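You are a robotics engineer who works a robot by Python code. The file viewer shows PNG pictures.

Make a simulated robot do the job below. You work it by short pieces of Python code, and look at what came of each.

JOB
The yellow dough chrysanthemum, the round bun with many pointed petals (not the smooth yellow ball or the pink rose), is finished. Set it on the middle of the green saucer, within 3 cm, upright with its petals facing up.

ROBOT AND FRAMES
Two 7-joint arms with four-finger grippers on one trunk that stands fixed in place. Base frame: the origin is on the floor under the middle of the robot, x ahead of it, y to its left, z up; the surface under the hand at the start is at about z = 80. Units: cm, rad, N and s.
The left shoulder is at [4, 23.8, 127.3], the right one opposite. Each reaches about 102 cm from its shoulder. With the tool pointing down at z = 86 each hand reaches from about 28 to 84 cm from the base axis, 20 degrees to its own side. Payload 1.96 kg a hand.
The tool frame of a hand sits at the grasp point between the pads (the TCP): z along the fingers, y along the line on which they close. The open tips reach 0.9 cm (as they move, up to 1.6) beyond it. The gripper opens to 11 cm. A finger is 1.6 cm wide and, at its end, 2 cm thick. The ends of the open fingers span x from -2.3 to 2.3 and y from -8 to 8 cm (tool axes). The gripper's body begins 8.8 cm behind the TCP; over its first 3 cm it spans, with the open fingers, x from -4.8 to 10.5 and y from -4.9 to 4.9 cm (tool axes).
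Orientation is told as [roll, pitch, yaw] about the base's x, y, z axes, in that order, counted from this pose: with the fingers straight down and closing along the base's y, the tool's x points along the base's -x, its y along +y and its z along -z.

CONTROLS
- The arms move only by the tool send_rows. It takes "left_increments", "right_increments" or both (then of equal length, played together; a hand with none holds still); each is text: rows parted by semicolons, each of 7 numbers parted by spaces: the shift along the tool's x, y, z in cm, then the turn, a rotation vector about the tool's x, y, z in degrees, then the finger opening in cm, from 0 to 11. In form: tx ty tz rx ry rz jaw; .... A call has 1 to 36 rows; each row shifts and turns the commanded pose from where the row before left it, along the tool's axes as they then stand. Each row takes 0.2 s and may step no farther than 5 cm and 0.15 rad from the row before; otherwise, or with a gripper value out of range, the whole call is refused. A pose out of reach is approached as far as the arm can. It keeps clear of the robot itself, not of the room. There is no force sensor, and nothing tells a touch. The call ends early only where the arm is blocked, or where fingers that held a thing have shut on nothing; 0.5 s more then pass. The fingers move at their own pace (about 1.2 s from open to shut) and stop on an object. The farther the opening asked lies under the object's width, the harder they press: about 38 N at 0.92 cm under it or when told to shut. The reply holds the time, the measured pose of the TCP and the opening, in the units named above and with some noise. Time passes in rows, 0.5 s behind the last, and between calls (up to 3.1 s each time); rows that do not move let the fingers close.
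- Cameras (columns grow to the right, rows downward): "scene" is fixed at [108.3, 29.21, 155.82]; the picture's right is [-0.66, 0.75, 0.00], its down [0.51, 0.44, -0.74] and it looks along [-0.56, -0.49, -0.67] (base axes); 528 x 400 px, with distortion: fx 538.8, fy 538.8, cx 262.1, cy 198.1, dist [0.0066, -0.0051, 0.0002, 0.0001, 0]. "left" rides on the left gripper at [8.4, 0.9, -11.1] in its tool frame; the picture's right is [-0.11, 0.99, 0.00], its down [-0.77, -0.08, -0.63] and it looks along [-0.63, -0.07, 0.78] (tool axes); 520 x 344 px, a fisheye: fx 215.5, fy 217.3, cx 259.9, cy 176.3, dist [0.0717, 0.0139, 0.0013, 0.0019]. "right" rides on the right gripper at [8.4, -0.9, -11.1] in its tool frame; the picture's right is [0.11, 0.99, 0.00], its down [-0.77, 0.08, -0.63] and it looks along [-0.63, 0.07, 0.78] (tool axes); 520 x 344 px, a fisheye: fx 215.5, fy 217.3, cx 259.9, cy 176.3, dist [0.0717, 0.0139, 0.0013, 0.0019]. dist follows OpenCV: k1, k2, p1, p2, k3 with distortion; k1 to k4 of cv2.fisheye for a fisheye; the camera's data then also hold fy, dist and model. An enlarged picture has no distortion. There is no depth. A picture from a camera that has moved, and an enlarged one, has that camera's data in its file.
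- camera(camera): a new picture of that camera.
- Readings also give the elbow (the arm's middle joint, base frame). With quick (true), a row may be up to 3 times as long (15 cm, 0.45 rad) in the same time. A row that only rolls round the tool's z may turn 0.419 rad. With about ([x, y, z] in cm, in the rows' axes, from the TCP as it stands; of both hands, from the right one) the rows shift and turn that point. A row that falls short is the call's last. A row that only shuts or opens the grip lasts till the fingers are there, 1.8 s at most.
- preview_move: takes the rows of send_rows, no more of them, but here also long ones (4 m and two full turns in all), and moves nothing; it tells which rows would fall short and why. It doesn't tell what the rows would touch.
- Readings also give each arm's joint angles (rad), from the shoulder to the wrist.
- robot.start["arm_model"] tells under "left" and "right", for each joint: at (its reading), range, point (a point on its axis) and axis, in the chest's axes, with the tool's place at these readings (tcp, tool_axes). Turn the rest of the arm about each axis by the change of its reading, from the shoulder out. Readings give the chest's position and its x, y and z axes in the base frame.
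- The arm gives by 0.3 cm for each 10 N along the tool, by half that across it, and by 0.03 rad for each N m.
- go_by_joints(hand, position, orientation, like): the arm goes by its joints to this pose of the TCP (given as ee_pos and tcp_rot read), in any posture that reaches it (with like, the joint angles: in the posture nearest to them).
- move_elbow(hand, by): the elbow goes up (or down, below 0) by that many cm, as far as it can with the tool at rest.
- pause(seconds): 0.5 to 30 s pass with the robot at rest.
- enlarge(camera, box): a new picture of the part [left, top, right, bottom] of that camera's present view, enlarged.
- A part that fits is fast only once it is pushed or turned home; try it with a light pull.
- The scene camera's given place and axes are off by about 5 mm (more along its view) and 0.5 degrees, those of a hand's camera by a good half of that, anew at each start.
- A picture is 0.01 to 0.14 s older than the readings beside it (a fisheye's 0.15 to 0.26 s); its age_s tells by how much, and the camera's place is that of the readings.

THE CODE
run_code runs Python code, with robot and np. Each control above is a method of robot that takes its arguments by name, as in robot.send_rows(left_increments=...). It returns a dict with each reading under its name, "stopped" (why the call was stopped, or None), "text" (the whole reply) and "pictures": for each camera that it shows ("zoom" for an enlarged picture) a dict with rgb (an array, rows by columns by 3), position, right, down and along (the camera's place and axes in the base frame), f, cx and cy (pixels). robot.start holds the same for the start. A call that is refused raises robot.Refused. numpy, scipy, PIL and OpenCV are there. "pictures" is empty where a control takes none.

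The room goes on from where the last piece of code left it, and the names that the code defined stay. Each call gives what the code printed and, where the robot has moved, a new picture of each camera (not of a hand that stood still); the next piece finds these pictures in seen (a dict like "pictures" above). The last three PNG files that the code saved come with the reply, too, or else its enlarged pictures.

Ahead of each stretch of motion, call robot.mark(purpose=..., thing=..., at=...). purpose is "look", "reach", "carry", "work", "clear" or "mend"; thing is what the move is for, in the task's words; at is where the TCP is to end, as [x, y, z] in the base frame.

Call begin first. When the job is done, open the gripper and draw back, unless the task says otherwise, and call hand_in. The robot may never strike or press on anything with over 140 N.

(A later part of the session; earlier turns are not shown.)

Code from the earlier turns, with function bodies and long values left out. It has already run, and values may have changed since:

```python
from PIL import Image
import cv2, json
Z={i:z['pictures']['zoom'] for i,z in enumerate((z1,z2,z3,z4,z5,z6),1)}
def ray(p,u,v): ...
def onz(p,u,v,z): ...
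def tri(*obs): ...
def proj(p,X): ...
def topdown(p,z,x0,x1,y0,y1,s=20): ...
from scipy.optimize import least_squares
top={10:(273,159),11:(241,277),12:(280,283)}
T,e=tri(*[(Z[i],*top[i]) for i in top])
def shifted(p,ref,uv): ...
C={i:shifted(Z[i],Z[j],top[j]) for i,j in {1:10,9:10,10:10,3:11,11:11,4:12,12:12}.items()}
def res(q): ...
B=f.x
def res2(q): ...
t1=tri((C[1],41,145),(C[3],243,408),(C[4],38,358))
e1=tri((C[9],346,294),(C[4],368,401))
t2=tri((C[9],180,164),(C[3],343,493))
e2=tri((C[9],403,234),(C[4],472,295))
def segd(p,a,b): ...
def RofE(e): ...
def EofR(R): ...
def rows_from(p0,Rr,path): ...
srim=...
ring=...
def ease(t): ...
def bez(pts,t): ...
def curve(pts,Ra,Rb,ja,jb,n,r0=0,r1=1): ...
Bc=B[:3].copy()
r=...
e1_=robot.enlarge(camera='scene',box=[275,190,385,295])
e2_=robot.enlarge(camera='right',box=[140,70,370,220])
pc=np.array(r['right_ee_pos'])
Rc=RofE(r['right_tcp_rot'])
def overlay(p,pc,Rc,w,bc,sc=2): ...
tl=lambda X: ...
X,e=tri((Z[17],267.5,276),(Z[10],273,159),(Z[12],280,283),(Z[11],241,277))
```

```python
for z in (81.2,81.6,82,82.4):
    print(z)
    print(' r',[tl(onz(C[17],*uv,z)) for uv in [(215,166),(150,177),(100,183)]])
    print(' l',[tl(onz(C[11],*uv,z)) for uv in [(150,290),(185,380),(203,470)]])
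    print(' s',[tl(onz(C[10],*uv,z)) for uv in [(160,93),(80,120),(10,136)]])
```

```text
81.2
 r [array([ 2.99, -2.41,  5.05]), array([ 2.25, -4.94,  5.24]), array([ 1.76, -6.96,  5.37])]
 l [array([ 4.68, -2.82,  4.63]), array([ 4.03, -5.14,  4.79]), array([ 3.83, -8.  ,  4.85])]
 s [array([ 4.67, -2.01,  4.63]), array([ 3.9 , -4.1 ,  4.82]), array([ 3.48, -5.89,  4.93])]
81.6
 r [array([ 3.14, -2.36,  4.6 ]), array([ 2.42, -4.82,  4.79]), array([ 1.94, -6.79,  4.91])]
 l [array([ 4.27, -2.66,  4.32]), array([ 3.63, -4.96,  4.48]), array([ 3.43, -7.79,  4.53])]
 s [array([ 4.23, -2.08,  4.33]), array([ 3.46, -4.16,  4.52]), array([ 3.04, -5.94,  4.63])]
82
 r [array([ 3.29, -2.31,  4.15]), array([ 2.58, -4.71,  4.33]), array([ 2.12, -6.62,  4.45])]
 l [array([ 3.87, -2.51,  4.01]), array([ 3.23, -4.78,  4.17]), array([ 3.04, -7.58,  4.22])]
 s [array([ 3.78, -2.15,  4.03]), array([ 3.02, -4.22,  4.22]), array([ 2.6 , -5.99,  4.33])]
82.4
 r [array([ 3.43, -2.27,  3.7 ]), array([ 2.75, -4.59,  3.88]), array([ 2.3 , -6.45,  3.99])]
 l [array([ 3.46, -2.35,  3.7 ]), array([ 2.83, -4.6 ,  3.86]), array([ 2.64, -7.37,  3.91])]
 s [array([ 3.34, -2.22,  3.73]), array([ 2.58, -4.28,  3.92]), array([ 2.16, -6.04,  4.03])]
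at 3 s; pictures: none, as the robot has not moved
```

```python
def line_rows(d,n,j):
    s=np.diff([ease(k/n) for k in range(n+1)])
    return '; '.join('%.3f %.3f %.3f 0 0 0 %.2f'%(*(np.array(d)*a),j) for a in s)
G2=pc+Rc@np.array([0,.15,5.05])
robot.mark(purpose='reach',thing='yellow dough chrysanthemum',at=G2.round(2).tolist())
r=robot.send_rows(right_increments='0 0.05 0.5 0 0 0 5.2; 0 0.06 1.0 0 0 0 5.2; 0 0.04 1.2 0 0 0 5.2; 0 0 1.1 0 0 0 5.2; 0 0 0.75 0 0 0 5.2; 0 0 0.38 0 0 0 5.2; 0 0 0.12 0 0 0 5.2')
print(r['text'],G2)
Z[20]=robot.enlarge(camera='scene',box=[290,222,374,290])['pictures']['zoom']
Z[21]=robot.enlarge(camera='right',box=[140,70,370,220])['pictures']['zoom']
Z[22]=robot.enlarge(camera='left',box=[70,8,125,60])['pictures']['zoom']
```

```text
time: 5.0
left_ee_pos: [72.21, 21.92, 108.9]
left_tcp_rot: [-0.001, -0.001, -0.19]
left_gripper_width: 11.02
left_joint angles: [1.489, 0.483, -1.279, 1.229, 2.211, -2.234, 1.323]
left_elbow: [44.24, 41.33, 124.58]
right_ee_pos: [53.57, -2.84, 82.04]
right_tcp_rot: [-0.001, -0.248, 0.764]
right_gripper_width: 5.3
right_joint angles: [1.347, 0.407, -1.913, 1.829, -2.435, 1.23, -2.646]
right_elbow: [44.68, -38.2, 116.89]
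right joints allow a turn about the tool's z of: [6.109, -1.047]
chest position: [0.05, -0.05, 127.36]
chest axes: [[1.0, 0.0, 0.0], [0.0, 1.0, 0.0], [0.0, 0.0, 1.0]] [53.46194187 -2.81535491 81.93436032]
at 5 s; pictures: scene, right, 047_zoom.png, 048_zoom.png, 049_zoom.png
```

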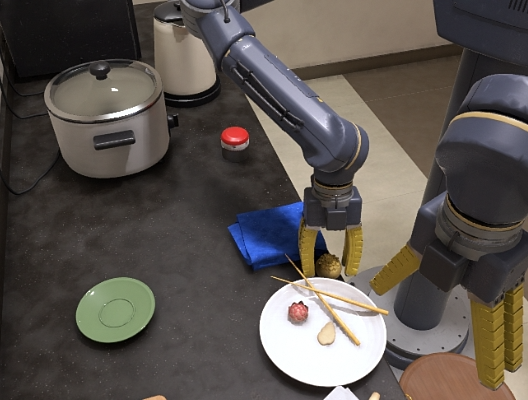

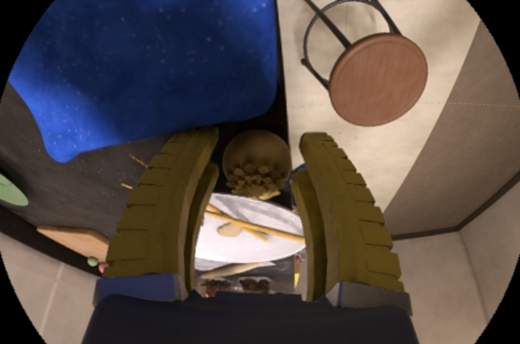

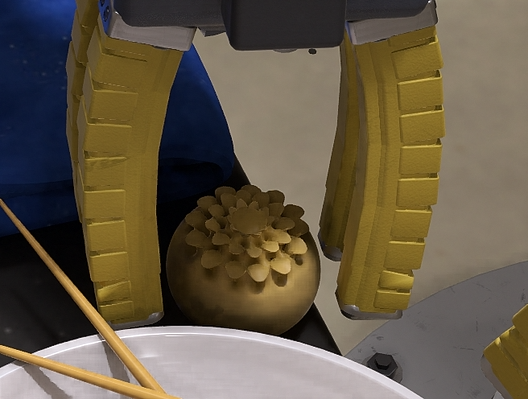

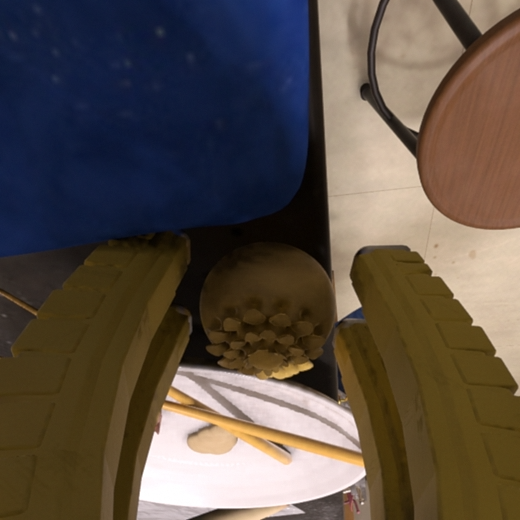

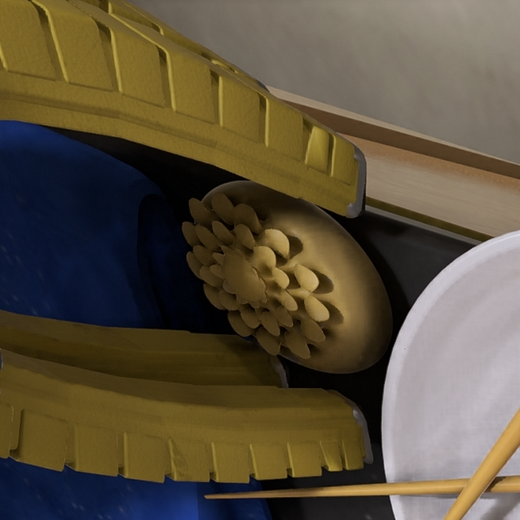

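```python
pc=np.array(r['right_ee_pos']);Rc=RofE(r['right_tcp_rot'])
C[20]=shifted(Z[20],Z[10],top[10]);C[22]=shifted(Z[22],Z[11],top[11]);C[21]=shifted(Z[21],Z[21],(266,362))
print('bun',tl(Bc),proj(Z[21],T))
for nm,obs in {'+y inner -x':[(C[20],347,316),(C[22],356,216),(C[21],334,346)],'-y inner -x':[(C[20],162,320),(C[22],355,408),(C[21],191,332)],'+y inner +x':[(C[20],320,240),(C[21],358,249)]}.items():
    X,e=tri(*obs);print(nm,tl(X),e)
X,e=tri((Z[21],266,362),(Z[17],267.5,276));print(X,e,tl(X))
```

```text
bun [ 0.11 -0.1   0.28] [269.47029749 367.64307437]
+y inner -x [-1.69  2.67  0.77] [0.16, 0.12, 0.1]
-y inner -x [-1.56 -2.84  0.71] [0.17, 0.19, 0.05]
+y inner +x [2.33 2.65 0.95] [0.07, 0.07]
[53.34 -3.41 84.  ] [0.0, 0.0] [ 0.06 -0.25 -2.04]
at 5 s; pictures: none, as the robot has not moved
```

```python
robot.mark(purpose='reach',thing='yellow dough chrysanthemum',at=(pc+Rc@np.array([0,-.1,.12])).round(2).tolist())
r=robot.send_rows(right_increments='0 -0.1 0.12 0 0 0 4.7; 0 0 0 0 0 0 4.0; 0 0 0 0 0 0 4.0')
print(r['text'])
Z[23]=robot.enlarge(camera='scene',box=[290,222,374,290])['pictures']['zoom']
Z[24]=robot.enlarge(camera='right',box=[140,70,370,220])['pictures']['zoom']
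Z[25]=robot.enlarge(camera='left',box=[70,8,125,60])['pictures']['zoom']
```

```text
time: 6.1
left_ee_pos: [72.21, 21.92, 108.9]
left_tcp_rot: [-0.001, -0.001, -0.19]
left_gripper_width: 11.02
left_joint angles: [1.489, 0.483, -1.279, 1.229, 2.211, -2.234, 1.323]
left_elbow: [44.24, 41.33, 124.58]
right_ee_pos: [53.62, -2.91, 81.98]
right_tcp_rot: [-0.002, -0.248, 0.767]
right_gripper_width: 4.07
right_joint angles: [1.346, 0.405, -1.913, 1.824, -2.431, 1.229, -2.649]
right_elbow: [44.68, -38.2, 116.89]
right joints allow a turn about the tool's z of: [6.109, -1.047]
chest position: [0.05, -0.05, 127.36]
chest axes: [[1.0, 0.0, 0.0], [0.0, 1.0, 0.0], [0.0, 0.0, 1.0]]
at 6 s; pictures: scene, right, 052_zoom.png, 053_zoom.png, 054_zoom.png
```

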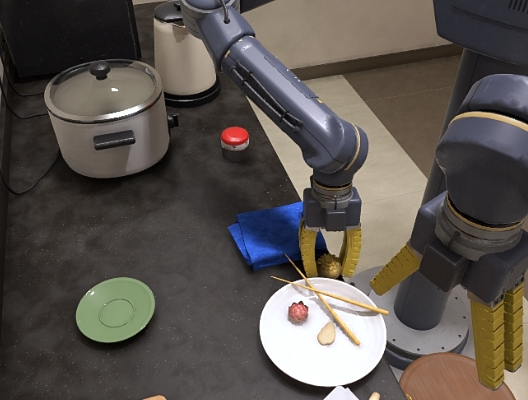

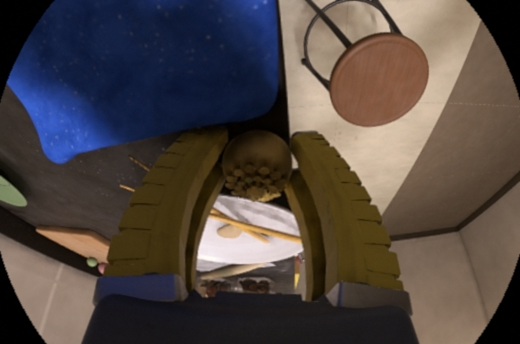

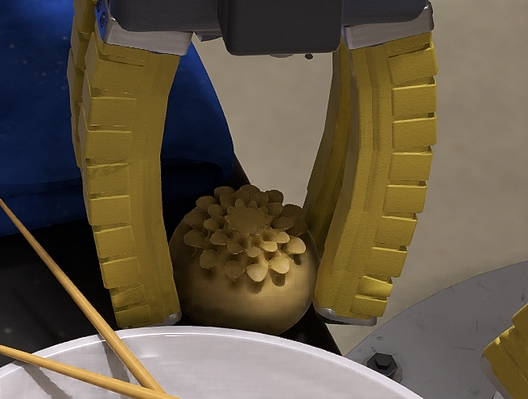

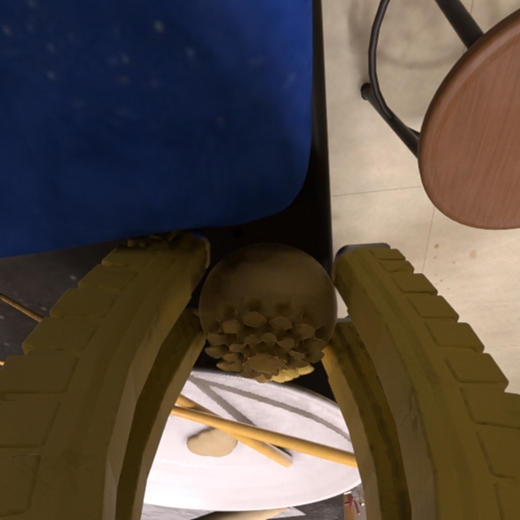

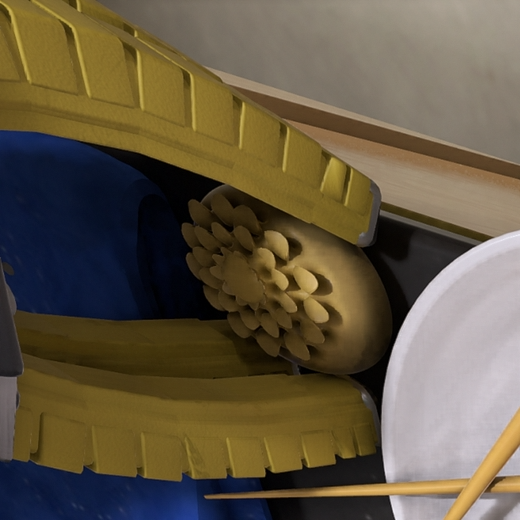

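```python
r=robot.send_rows(right_increments='0 0 0 0 0 0 3.6')
print(r['right_gripper_width'],r['right_ee_pos'],r['stopped'])
pg=np.array(r['right_ee_pos']);Rgm=RofE(r['right_tcp_rot'])
if r['right_gripper_width']>3.78:
    robot.mark(purpose='carry',thing='yellow dough chrysanthemum',at=(pg-4.5*Rgm[:,2]).round(2).tolist())
    r=robot.send_rows(right_increments=line_rows([0,0,-4.5],5,3.6));print(r['text'])
Z[26]=robot.enlarge(camera='scene',box=[290,212,374,285])['pictures']['zoom']
Z[27]=robot.enlarge(camera='right',box=[140,70,370,220])['pictures']['zoom']
```

```text
3.68 [53.62, -2.91, 81.99] None
at 7 s; pictures: scene, right, 057_zoom.png, 058_zoom.png
```

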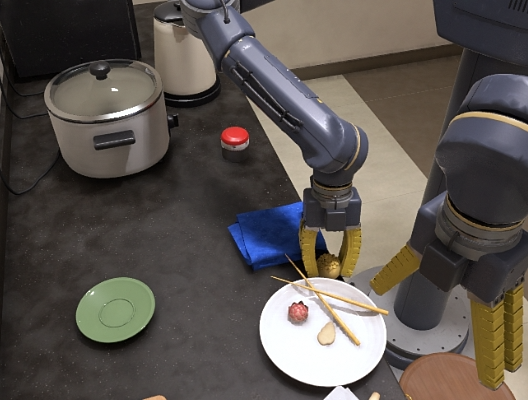

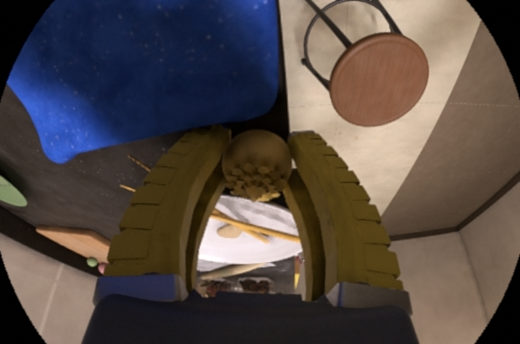

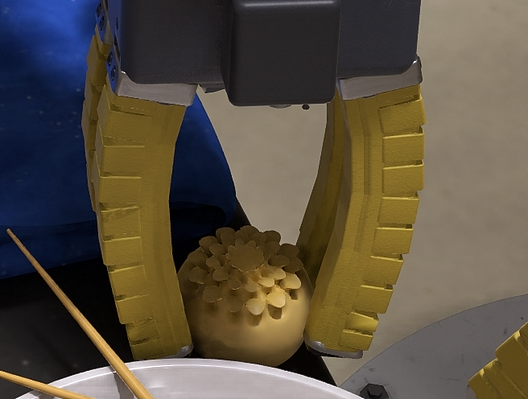

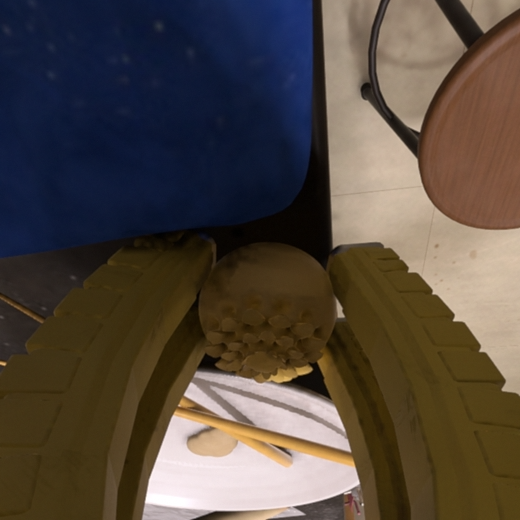

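```python
Z[28]=robot.enlarge(camera='scene',box=[290,222,374,290])['pictures']['zoom']
Z[29]=robot.enlarge(camera='left',box=[70,8,125,60])['pictures']['zoom']
Z[30]=robot.enlarge(camera='right',box=[200,115,315,215])['pictures']['zoom']
def shift(a,b,u,v,h=45):
    A=cv2.cvtColor(a['rgb'],cv2.COLOR_RGB2GRAY);Bb=cv2.cvtColor(b['rgb'],cv2.COLOR_RGB2GRAY)
    m=cv2.matchTemplate(Bb[v-h-25:v+h+25,u-h-25:u+h+25],A[v-h:v+h,u-h:u+h],cv2.TM_CCOEFF_NORMED)
    _,s,_,l=cv2.minMaxLoc(m);return l[0]-25,l[1]-25,round(s,2)
print('scene',shift(Z[20],Z[23],248,235),shift(Z[20],Z[28],248,235))
print('left',shift(Z[22],Z[25],260,280),shift(Z[22],Z[29],260,280))
print('right',shift(Z[21],Z[24],266,335,35),shift(Z[21],Z[27],266,335,35))
for n,i in (('o1',28),('o2',29),('o3',30)):
    im=cv2.resize(Z[i]['rgb'],None,fx=1.7,fy=1.7,interpolation=cv2.INTER_CUBIC);Image.fromarray((255*(im/255.)**0.6).astype('u1')).save(n+'.png')
```

```text
scene (-1, 0, 0.96) (-3, -2, 0.92)
left (-1, 1, 0.95) (-4, 2, 0.93)
right (0, 3, 0.94) (-1, 2, 0.85)
at 7 s; pictures: o1.png, o2.png, o3.png
```

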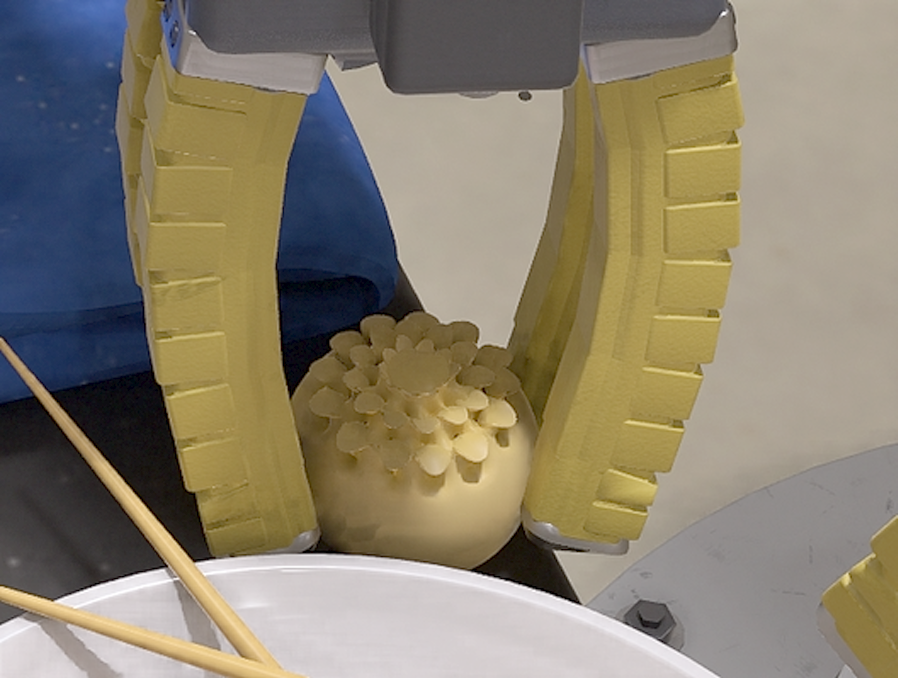

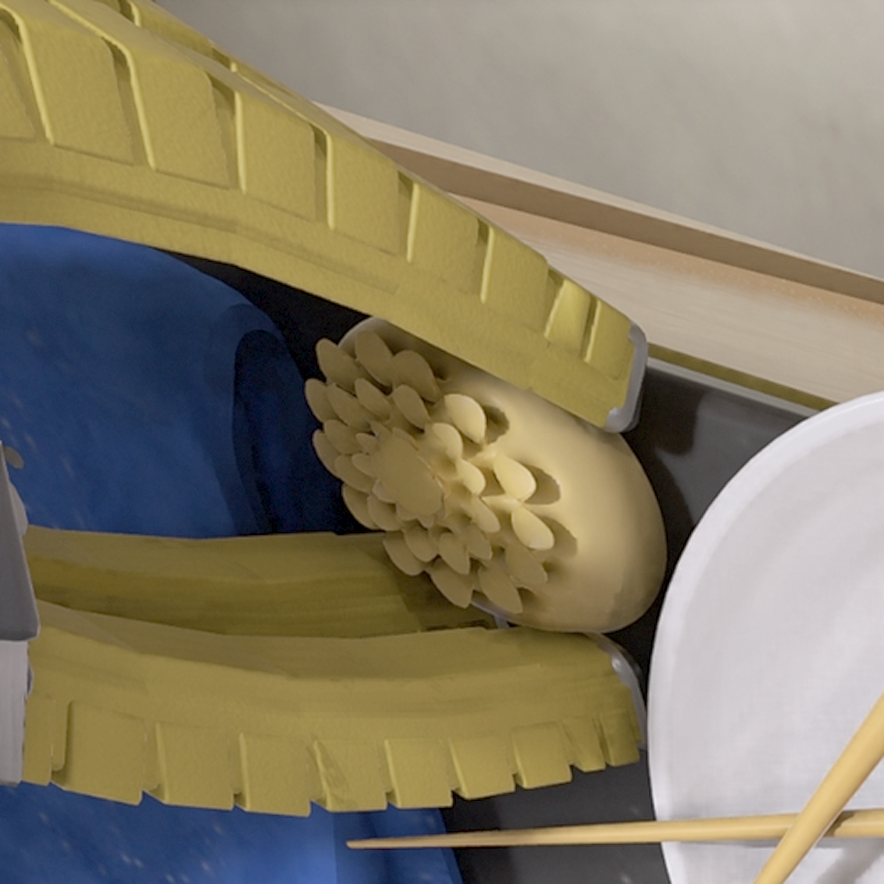

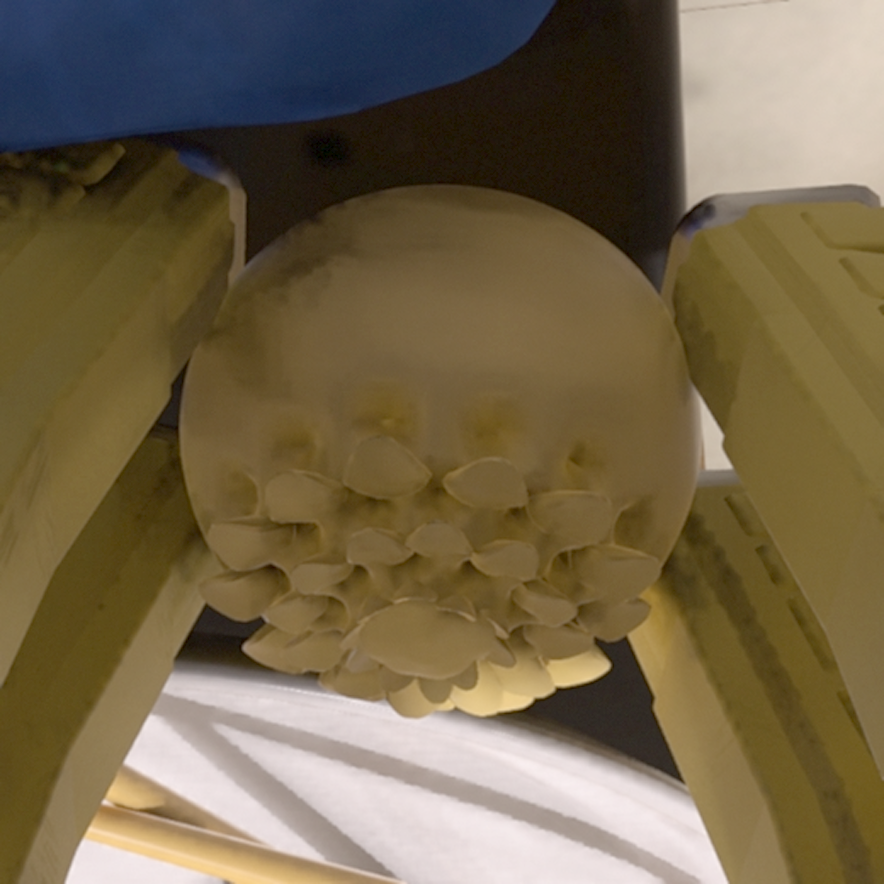

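```python
r=robot.send_rows(right_increments='0 0 0 0 0 0 3.28')
print(r['right_gripper_width'],r['right_ee_pos'],r['stopped'])
pg=np.array(r['right_ee_pos']);Rgm=RofE(r['right_tcp_rot'])
if r['right_gripper_width']>3.42:
    robot.mark(purpose='carry',thing='yellow dough chrysanthemum',at=(pg-4.5*Rgm[:,2]).round(2).tolist())
    r=robot.send_rows(right_increments=line_rows([0,0,-4.5],5,3.28));print(r['text'])
Z[31]=robot.enlarge(camera='scene',box=[290,222,374,290])['pictures']['zoom']
Z[32]=robot.enlarge(camera='left',box=[70,8,125,60])['pictures']['zoom']
Z[33]=robot.enlarge(camera='right',box=[200,115,315,215])['pictures']['zoom']
```

```text
3.4 [53.62, -2.91, 81.98] None
at 8 s; pictures: scene, 064_zoom.png, 065_zoom.png, 066_zoom.png
```

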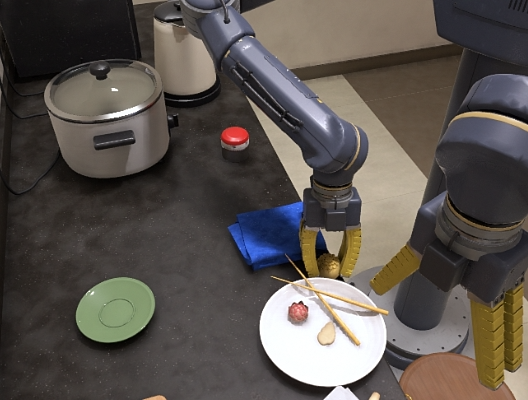

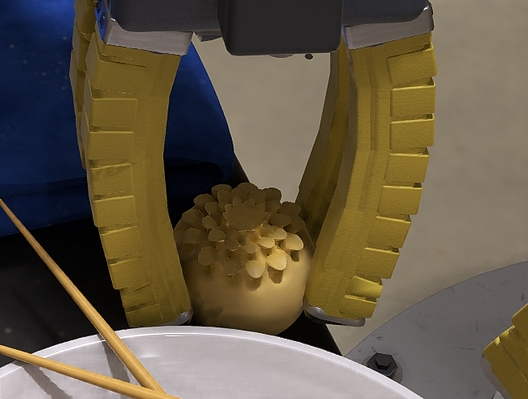

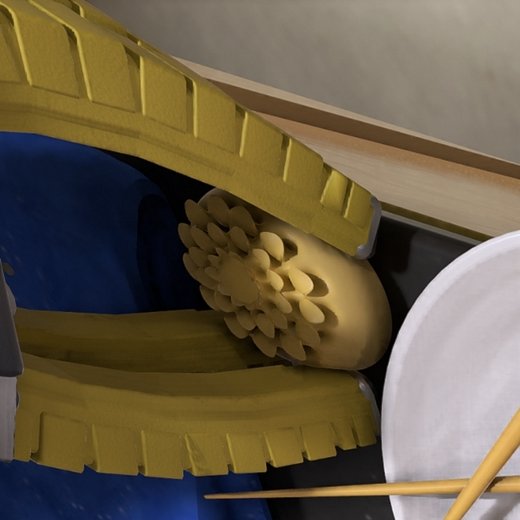

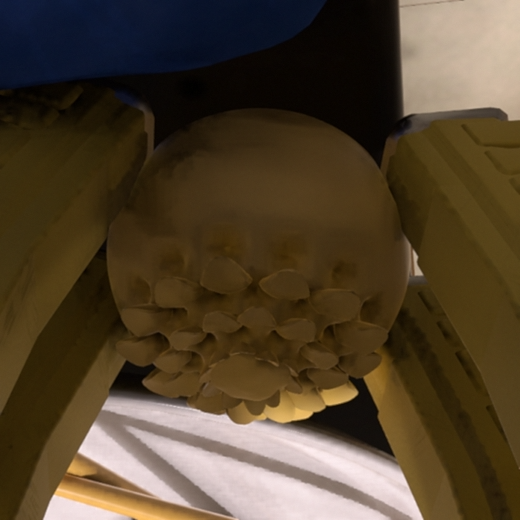

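```python
print('scene',shift(Z[20],Z[31],248,235),'left',shift(Z[22],Z[32],260,280))
robot.mark(purpose='carry',thing='yellow dough chrysanthemum',at=(pg-4.0*Rgm[:,2]).round(2).tolist())
r=robot.send_rows(right_increments=line_rows([0,0,-4.0],6,3.28));print(r['text'])
Z[34]=robot.enlarge(camera='scene',box=[290,222,374,290])['pictures']['zoom']
Z[35]=robot.enlarge(camera='left',box=[60,8,120,60])['pictures']['zoom']
Z[36]=robot.enlarge(camera='right',box=[200,115,315,215])['pictures']['zoom']
print('in hand',shift(Z[33],Z[36],255,340,70))
```

```text
scene (-4, -4, 0.91) left (-6, 2, 0.91)
time: 9.2
left_ee_pos: [72.21, 21.92, 108.9]
left_tcp_rot: [-0.001, -0.001, -0.19]
left_gripper_width: 11.02
left_joint angles: [1.489, 0.483, -1.279, 1.229, 2.211, -2.234, 1.323]
left_elbow: [44.24, 41.33, 124.58]
right_ee_pos: [52.84, -3.62, 85.79]
right_tcp_rot: [-0.003, -0.248, 0.763]
right_gripper_width: 3.4
right_joint angles: [1.412, 0.438, -1.904, 1.911, -2.405, 1.272, -2.637]
right_elbow: [44.57, -39.56, 119.66]
right joints allow a turn about the tool's z of: [6.109, -1.047]
chest position: [0.05, -0.06, 127.36]
chest axes: [[1.0, 0.0, 0.0], [0.0, 1.0, 0.0001], [0.0, -0.0001, 1.0]]
in hand (-4, 2, 0.93)
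at 9 s; pictures: scene, right, 069_zoom.png, 070_zoom.png, 071_zoom.png
```

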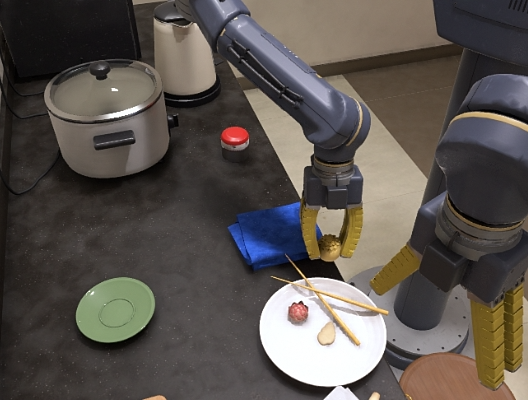

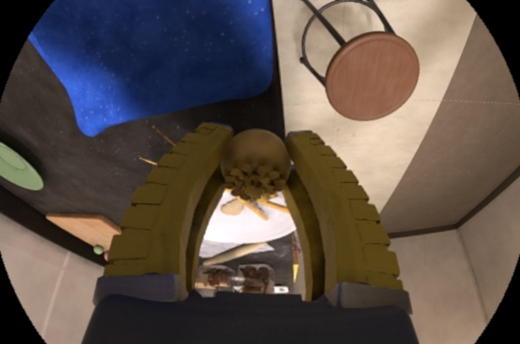

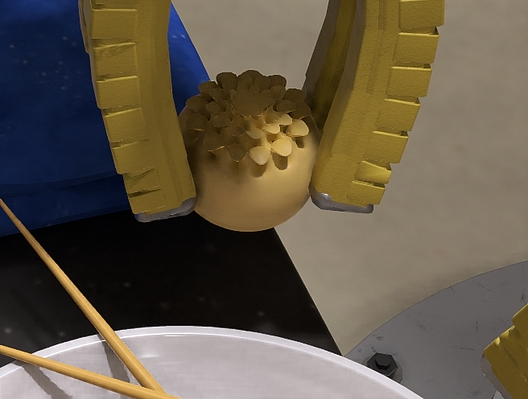

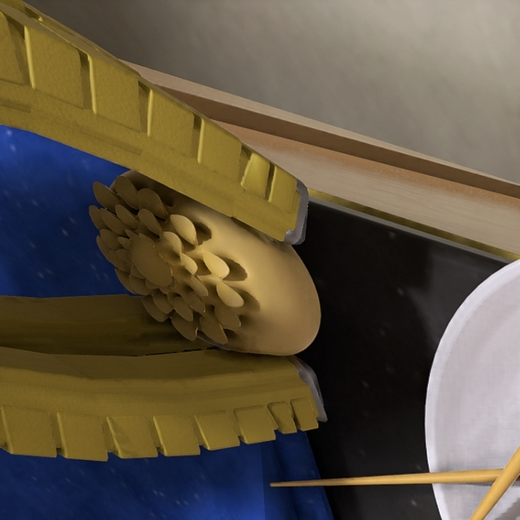

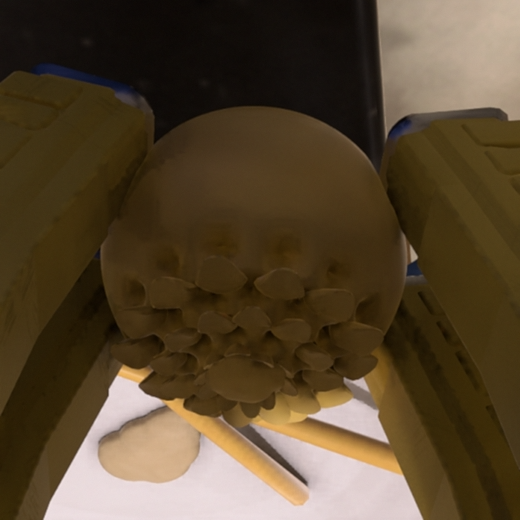

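```python
pc=np.array(r['right_ee_pos']);Rc=RofE(r['right_tcp_rot'])
Pl=np.array([83.95,-24.28,82.7]);Hp=Pl+[0,0,2.2]
Rp=RofE([0,-0.248,np.radians(-10)])
path=curve([pc,pc+[-.5,-1,9],Hp+[-3,1,8],Hp],Rc,Rp,3.28,3.28,18,0.06,0.9)
rows=rows_from(pc,Rc,path)
pv=robot.preview_move(right_increments=rows_from(pc,Rc,path+[(Pl-[0,0,.3],Rp,3.28)]))['text'];print(pv)
if 'every row' in pv:
    robot.mark(purpose='carry',thing='yellow dough chrysanthemum',at=Pl.round(2).tolist())
    r=robot.send_rows(right_increments=rows);print(r['text'])
    Z[37]=robot.enlarge(camera='scene',box=[60,265,170,355])['pictures']['zoom']
    Z[38]=robot.enlarge(camera='left',box=[75,150,140,215])['pictures']['zoom']
    Z[39]=robot.enlarge(camera='right',box=[140,70,370,220])['pictures']['zoom']
```

```text
every row is in reach
time: 13.3
left_ee_pos: [72.22, 21.92, 108.91]
left_tcp_rot: [-0.001, -0.001, -0.192]
left_gripper_width: 11.02
left_joint angles: [1.489, 0.483, -1.279, 1.229, 2.211, -2.234, 1.323]
left_elbow: [44.24, 41.33, 124.58]
right_ee_pos: [84.14, -24.18, 84.94]
right_tcp_rot: [0.008, -0.251, -0.174]
right_gripper_width: 3.4
right_joint angles: [1.342, 0.243, -1.721, 0.576, -1.998, 1.239, -2.916]
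right_elbow: [46.8, -31.45, 116.89]
right joints allow a turn about the tool's z of: [6.109, 0.0]
chest position: [0.05, -0.05, 127.36]
chest axes: [[1.0, 0.0, 0.0], [0.0, 1.0, 0.0], [0.0, 0.0, 1.0]]
at 13 s; pictures: scene, right, 075_zoom.png, 076_zoom.png, 077_zoom.png
```

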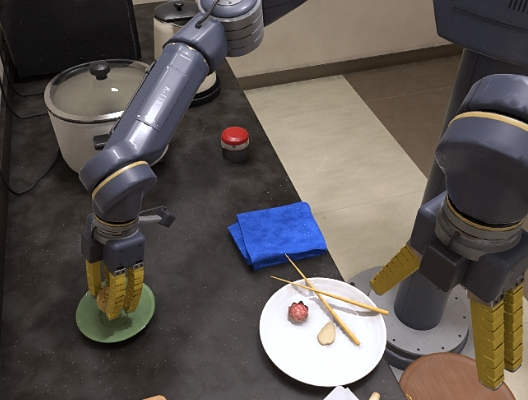

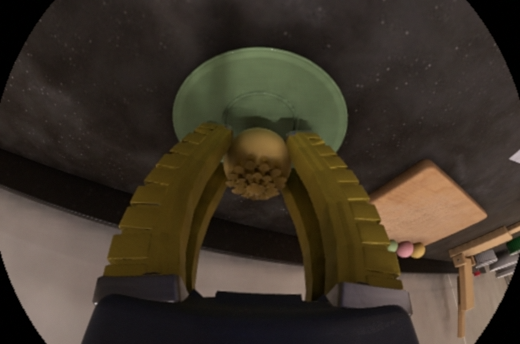

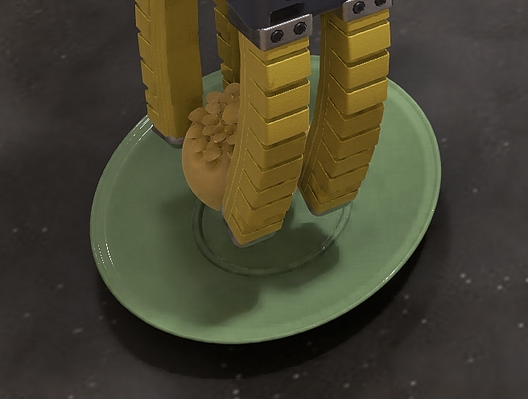

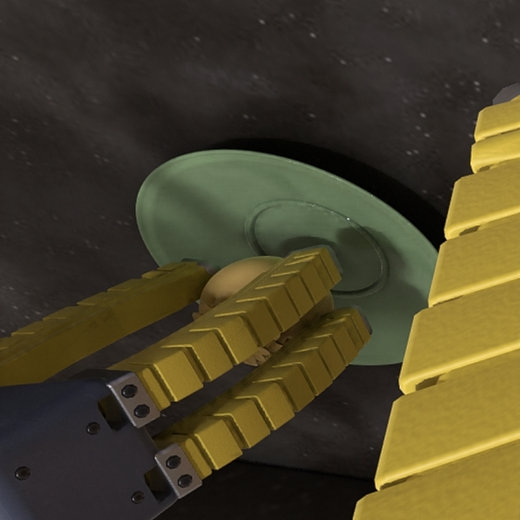

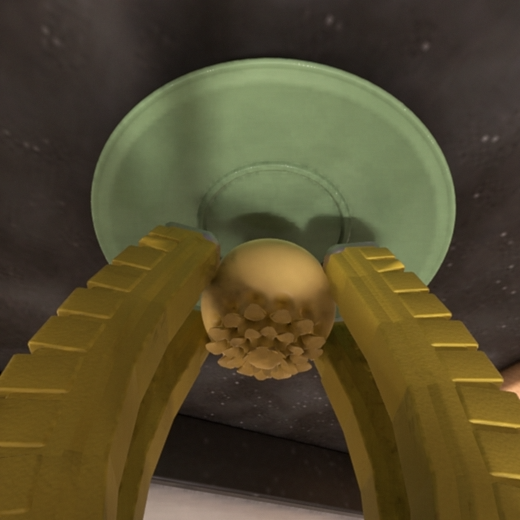

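```python
pc=np.array(r['right_ee_pos']);Rc=RofE(r['right_tcp_rot'])
rim39=[(91,200),(105,143),(150,95),(210,66),(270,58),(340,69),(400,102),(440,150),(456,208),(445,257),(103,252)]
ring39=[(200,212),(215,184),(245,167),(275,164),(310,173),(338,196),(348,225)]
for nm,D,rad in (('rim',rim39,6.41),('ring',ring39,2.79)):
    f=least_squares(lambda q:[np.linalg.norm(onz(Z[39],*uv,q[2])[:2]-q[:2])-rad for uv in D],[84,-24,81]);print(nm,f.x.round(2),np.std(f.fun))
for nm,D,E in (('rim',srim,rim39),('ring',ring,ring39)):
    D={**D,39:E}
    f=least_squares(lambda q:[np.linalg.norm(onz(Z[i],*uv,q[2])[:2]-q[:2])-q[3] for i in D for uv in D[i]],[84,-24,81,5]);print(nm,'all',f.x.round(2),np.std(f.fun))
def fitbun(obs,c0):
    s=np.array([B[3],B[3],B[4]])
    def rs(c):
        o_=[]
        for p,L in obs:
            for uv in L:
                o,d=ray(p,*uv);o=(o-c)/s;d=d/s;d/=np.linalg.norm(d);o_.append((np.linalg.norm(np.cross(o,d))-1)*s[0])
        return o_
    f=least_squares(rs,c0);return f.x.round(2),np.std(f.fun)
def sh(p,ref,uv,X):
    o,d=ray(ref,*uv);q=dict(p);q['position']=p['position']+(X-o)-((X-o)@d)*d;return q
X0=np.array([83.87,-24.29,80.89])
print('bun vs ring at',X0,fitbun([(sh(Z[37],Z[2],(272,211),X0),[(182,160),(186,182),(198,199),(217,210),(186,138)]),(sh(Z[38],Z[6],(318,246),X0),[(200,300),(210,277),(235,261),(265,256),(333,305)])],pc))
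print('bun hand cam',fitbun([(Z[39],[(201,305),(208,275),(232,250),(268,239),(300,247),(325,272),(336,308)])],pc))
print('bun hand cam before grasp',fitbun([(Z[21],[(200,305),(208,276),(232,252),(268,242),(300,250),(326,274),(336,308)])],Bc))
print('table',tri((Z[2],466,276),(Z[39],414,45)) )
```

```text
rim [ 83.94 -24.38  81.84] 0.021895135573264696
ring [ 83.66 -24.37  81.08] 0.02057253890984087
rim all [ 83.88 -24.31  82.04   6.41] 0.1587706648899889
ring all [ 83.86 -24.32  80.87   2.81] 0.14795580708168238
bun vs ring at [ 83.87 -24.29  80.89] (array([ 84.11, -24.28,  84.71]), np.float64(0.026261438342100006))
bun hand cam (array([ 84.4 , -24.51,  84.06]), np.float64(0.022395947838119788))
bun hand cam before grasp (array([53.78, -2.95, 81.37]), np.float64(0.005754647419957556))
table (array([ 79.34, -19.24,  76.7 ]), [0.03, 0.03])
at 13 s; pictures: none, as the robot has not moved
```

```python
d=np.array([-0.25,0,-2.12])
robot.mark(purpose='carry',thing='yellow dough chrysanthemum',at=(pc+d).round(2).tolist())
r=robot.send_rows(right_increments=line_rows(Rc.T@d,5,3.28));print(r['text'])
Z[40]=robot.enlarge(camera='scene',box=[60,265,170,355])['pictures']['zoom']
Z[41]=robot.enlarge(camera='left',box=[75,150,140,215])['pictures']['zoom']
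Z[42]=robot.enlarge(camera='right',box=[140,70,370,220])['pictures']['zoom']
print('in hand',shift(Z[39],Z[42],266,335,35))
```

```text
time: 14.5
left_ee_pos: [72.2, 21.94, 108.91]
left_tcp_rot: [-0.001, -0.001, -0.19]
left_gripper_width: 11.02
left_joint angles: [1.489, 0.483, -1.279, 1.229, 2.211, -2.234, 1.323]
left_elbow: [44.24, 41.33, 124.58]
right_ee_pos: [83.79, -24.26, 82.9]
right_tcp_rot: [0.005, -0.25, -0.171]
right_gripper_width: 3.4
right_joint angles: [1.312, 0.232, -1.717, 0.548, -1.995, 1.21, -2.918]
right_elbow: [46.55, -30.52, 115.52]
right joints allow a turn about the tool's z of: [6.109, 0.0]
chest position: [0.04, -0.04, 127.36]
chest axes: [[1.0, 0.0001, 0.0001], [-0.0001, 1.0, -0.0001], [-0.0001, 0.0001, 1.0]]
in hand (-2, -3, 0.92)
at 15 s; pictures: scene, right, 080_zoom.png, 081_zoom.png, 082_zoom.png
```

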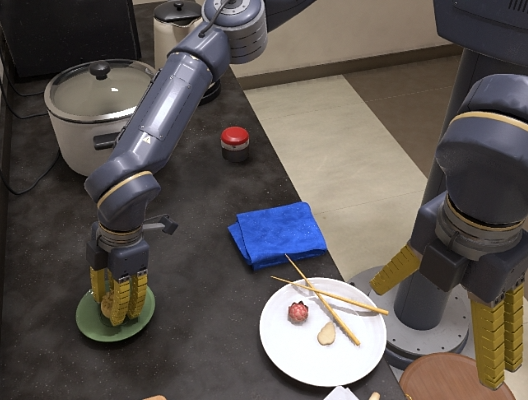

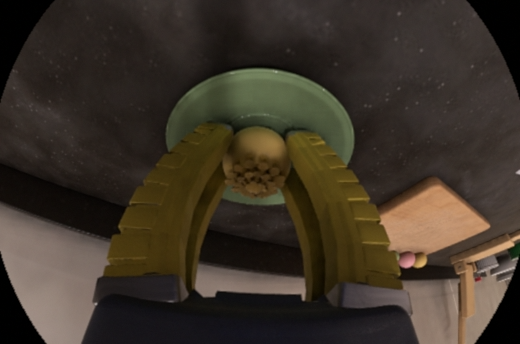

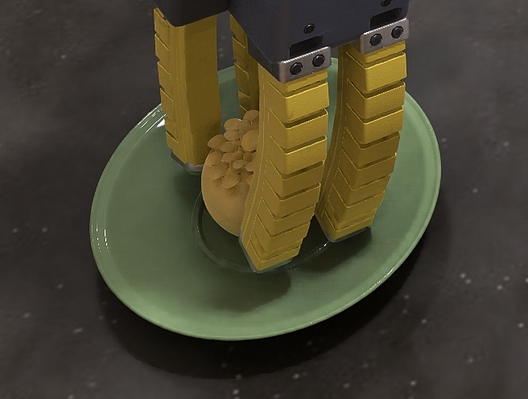

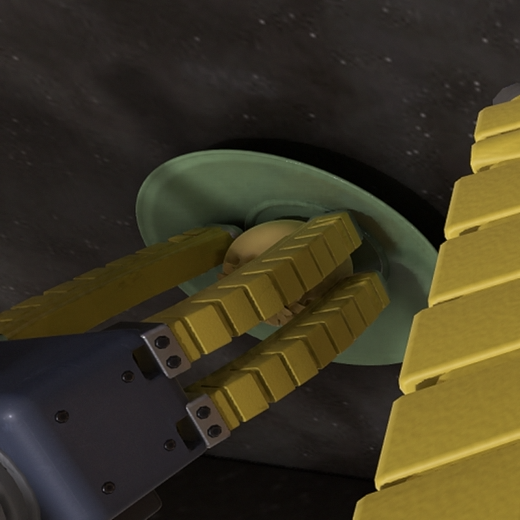

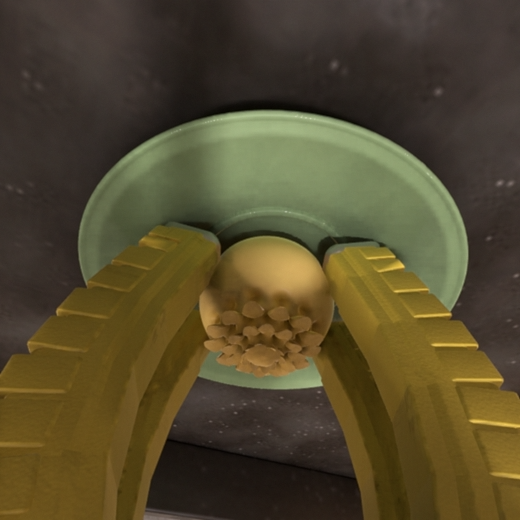

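```python
pc=np.array(r['right_ee_pos']);Rc=RofE(r['right_tcp_rot'])
zs=[-.05,-.08,-.08,-.08,-.1,-.2,-.6,-1.3,-2.2,-2.9,-2.9,-2.2,-1.1,-.3]
js=[3.8,4.3,4.8,5.3,5.8,5.8,5.8,6.5,7.8,9.3,11,11,11,11]
rows='; '.join('0 0 %.2f 0 0 0 %.2f'%(z,j) for z,j in zip(zs,js))
pv=robot.preview_move(right_increments=rows)['text'];print(pv)
if 'every row' in pv:
    robot.mark(purpose='clear',thing='yellow dough chrysanthemum',at=(pc+sum(zs)*Rc[:,2]).round(2).tolist())
    r=robot.send_rows(right_increments=rows);print(r['text'])
    Z[43]=robot.enlarge(camera='scene',box=[60,265,170,355])['pictures']['zoom']
    Z[44]=robot.enlarge(camera='left',box=[75,150,140,215])['pictures']['zoom']
    Z[45]=robot.enlarge(camera='right',box=[195,35,325,150])['pictures']['zoom']
```

```text
every row is in reach
time: 18.1
left_ee_pos: [72.21, 21.93, 108.9]
left_tcp_rot: [-0.001, -0.001, -0.19]
left_gripper_width: 11.02
left_joint angles: [1.489, 0.483, -1.279, 1.229, 2.211, -2.232, 1.323]
left_elbow: [44.24, 41.33, 124.58]
right_ee_pos: [80.46, -23.43, 96.57]
right_tcp_rot: [0.006, -0.249, -0.172]
right_gripper_width: 10.99
right_joint angles: [1.532, 0.433, -1.759, 1.054, -2.091, 1.422, -2.709]
right_elbow: [45.29, -39.25, 125.3]
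right joints allow a turn about the tool's z of: [5.934, -0.349]
chest position: [0.05, -0.05, 127.36]
chest axes: [[1.0, 0.0, 0.0], [0.0, 1.0, 0.0], [0.0, 0.0, 1.0]]
at 18 s; pictures: scene, right, 086_zoom.png, 087_zoom.png, 088_zoom.png
```

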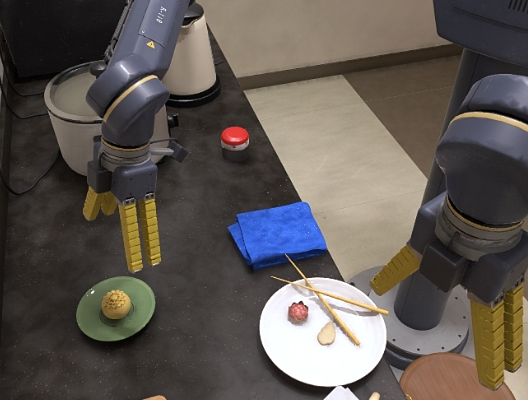

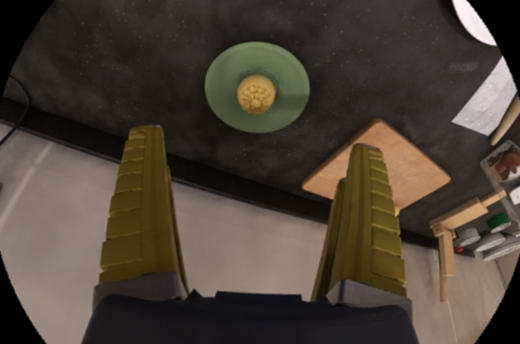

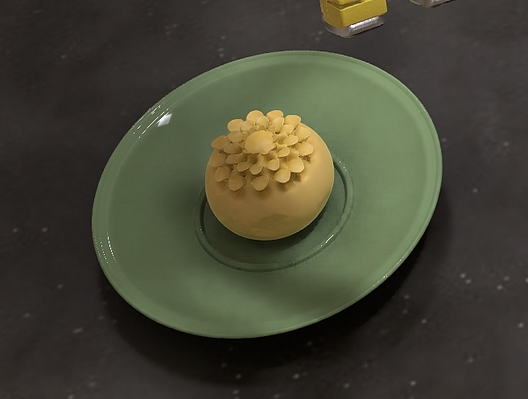

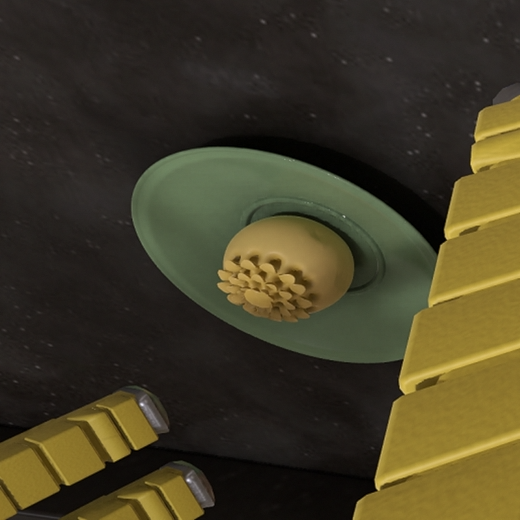

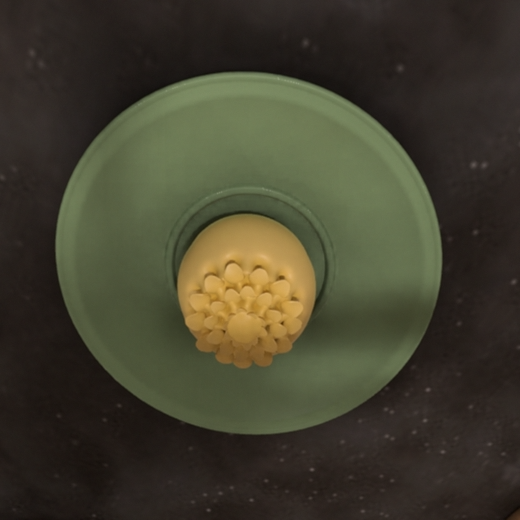

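```python
Tt,e=tri((Z[43],259,141),(Z[44],258,299),(Z[45],244,328));print('top',Tt,e)
bc,e=fitbun([(Z[43],[(205,185),(214,215),(240,235),(270,240),(305,227),(328,200),(334,172),(322,138)]),(Z[44],[(224,252),(245,225),(285,215),(325,227),(350,253),(352,283),(330,307)]),(Z[45],[(177,287),(187,250),(215,221),(250,213),(285,227),(308,258),(316,290)])],[84,-24,82.5]);print('body',bc,e)
D={43:[(92,228),(297,51),(442,175),(240,338)],44:[(131,205),(220,146),(365,362)],45:[(55,250),(245,71),(442,258),(255,435)]}
f=least_squares(lambda q:[np.linalg.norm(onz(Z[i],*uv,q[2])[:2]-q[:2])-q[3] for i in D for uv in D[i]],[84,-24,82,6.4]);print('saucer',f.x.round(2))
v=Tt-bc;print('offset',np.linalg.norm(bc[:2]-f.x[:2]),'tilt',np.degrees(np.arccos(v[2]/np.linalg.norm(v))))
now=robot.enlarge(camera='scene',box=[215,190,415,400])['pictures']['zoom']
Image.fromarray(np.hstack([Z[9]['rgb'],now['rgb']])).save('cmp.png')
```

```text
top [ 83.65 -24.43  84.62] [0.25, 0.33, 0.13]
body [ 83.68 -24.39  82.48] 0.18174599005951939
saucer [ 83.77 -24.38  82.23   6.38]
offset 0.09487815341060125 tilt 1.3384429210238893
at 18 s; pictures: cmp.png
```

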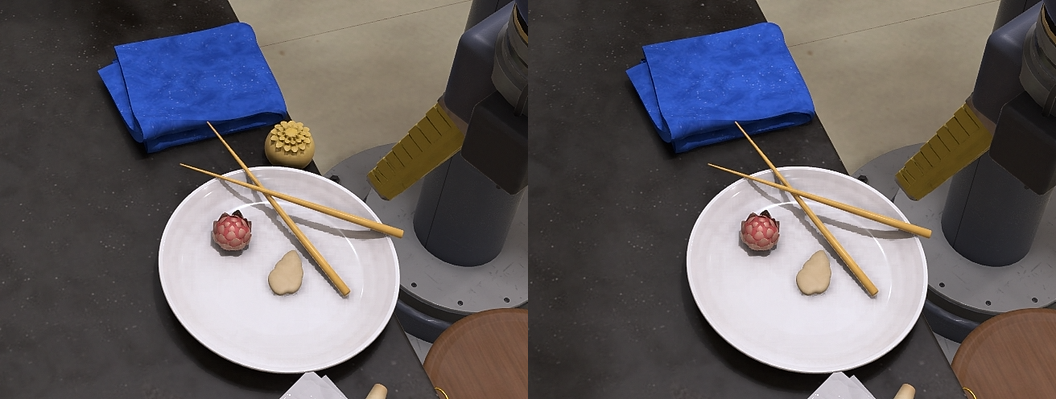

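Request:
hand_in()

```text
Handed in.
```

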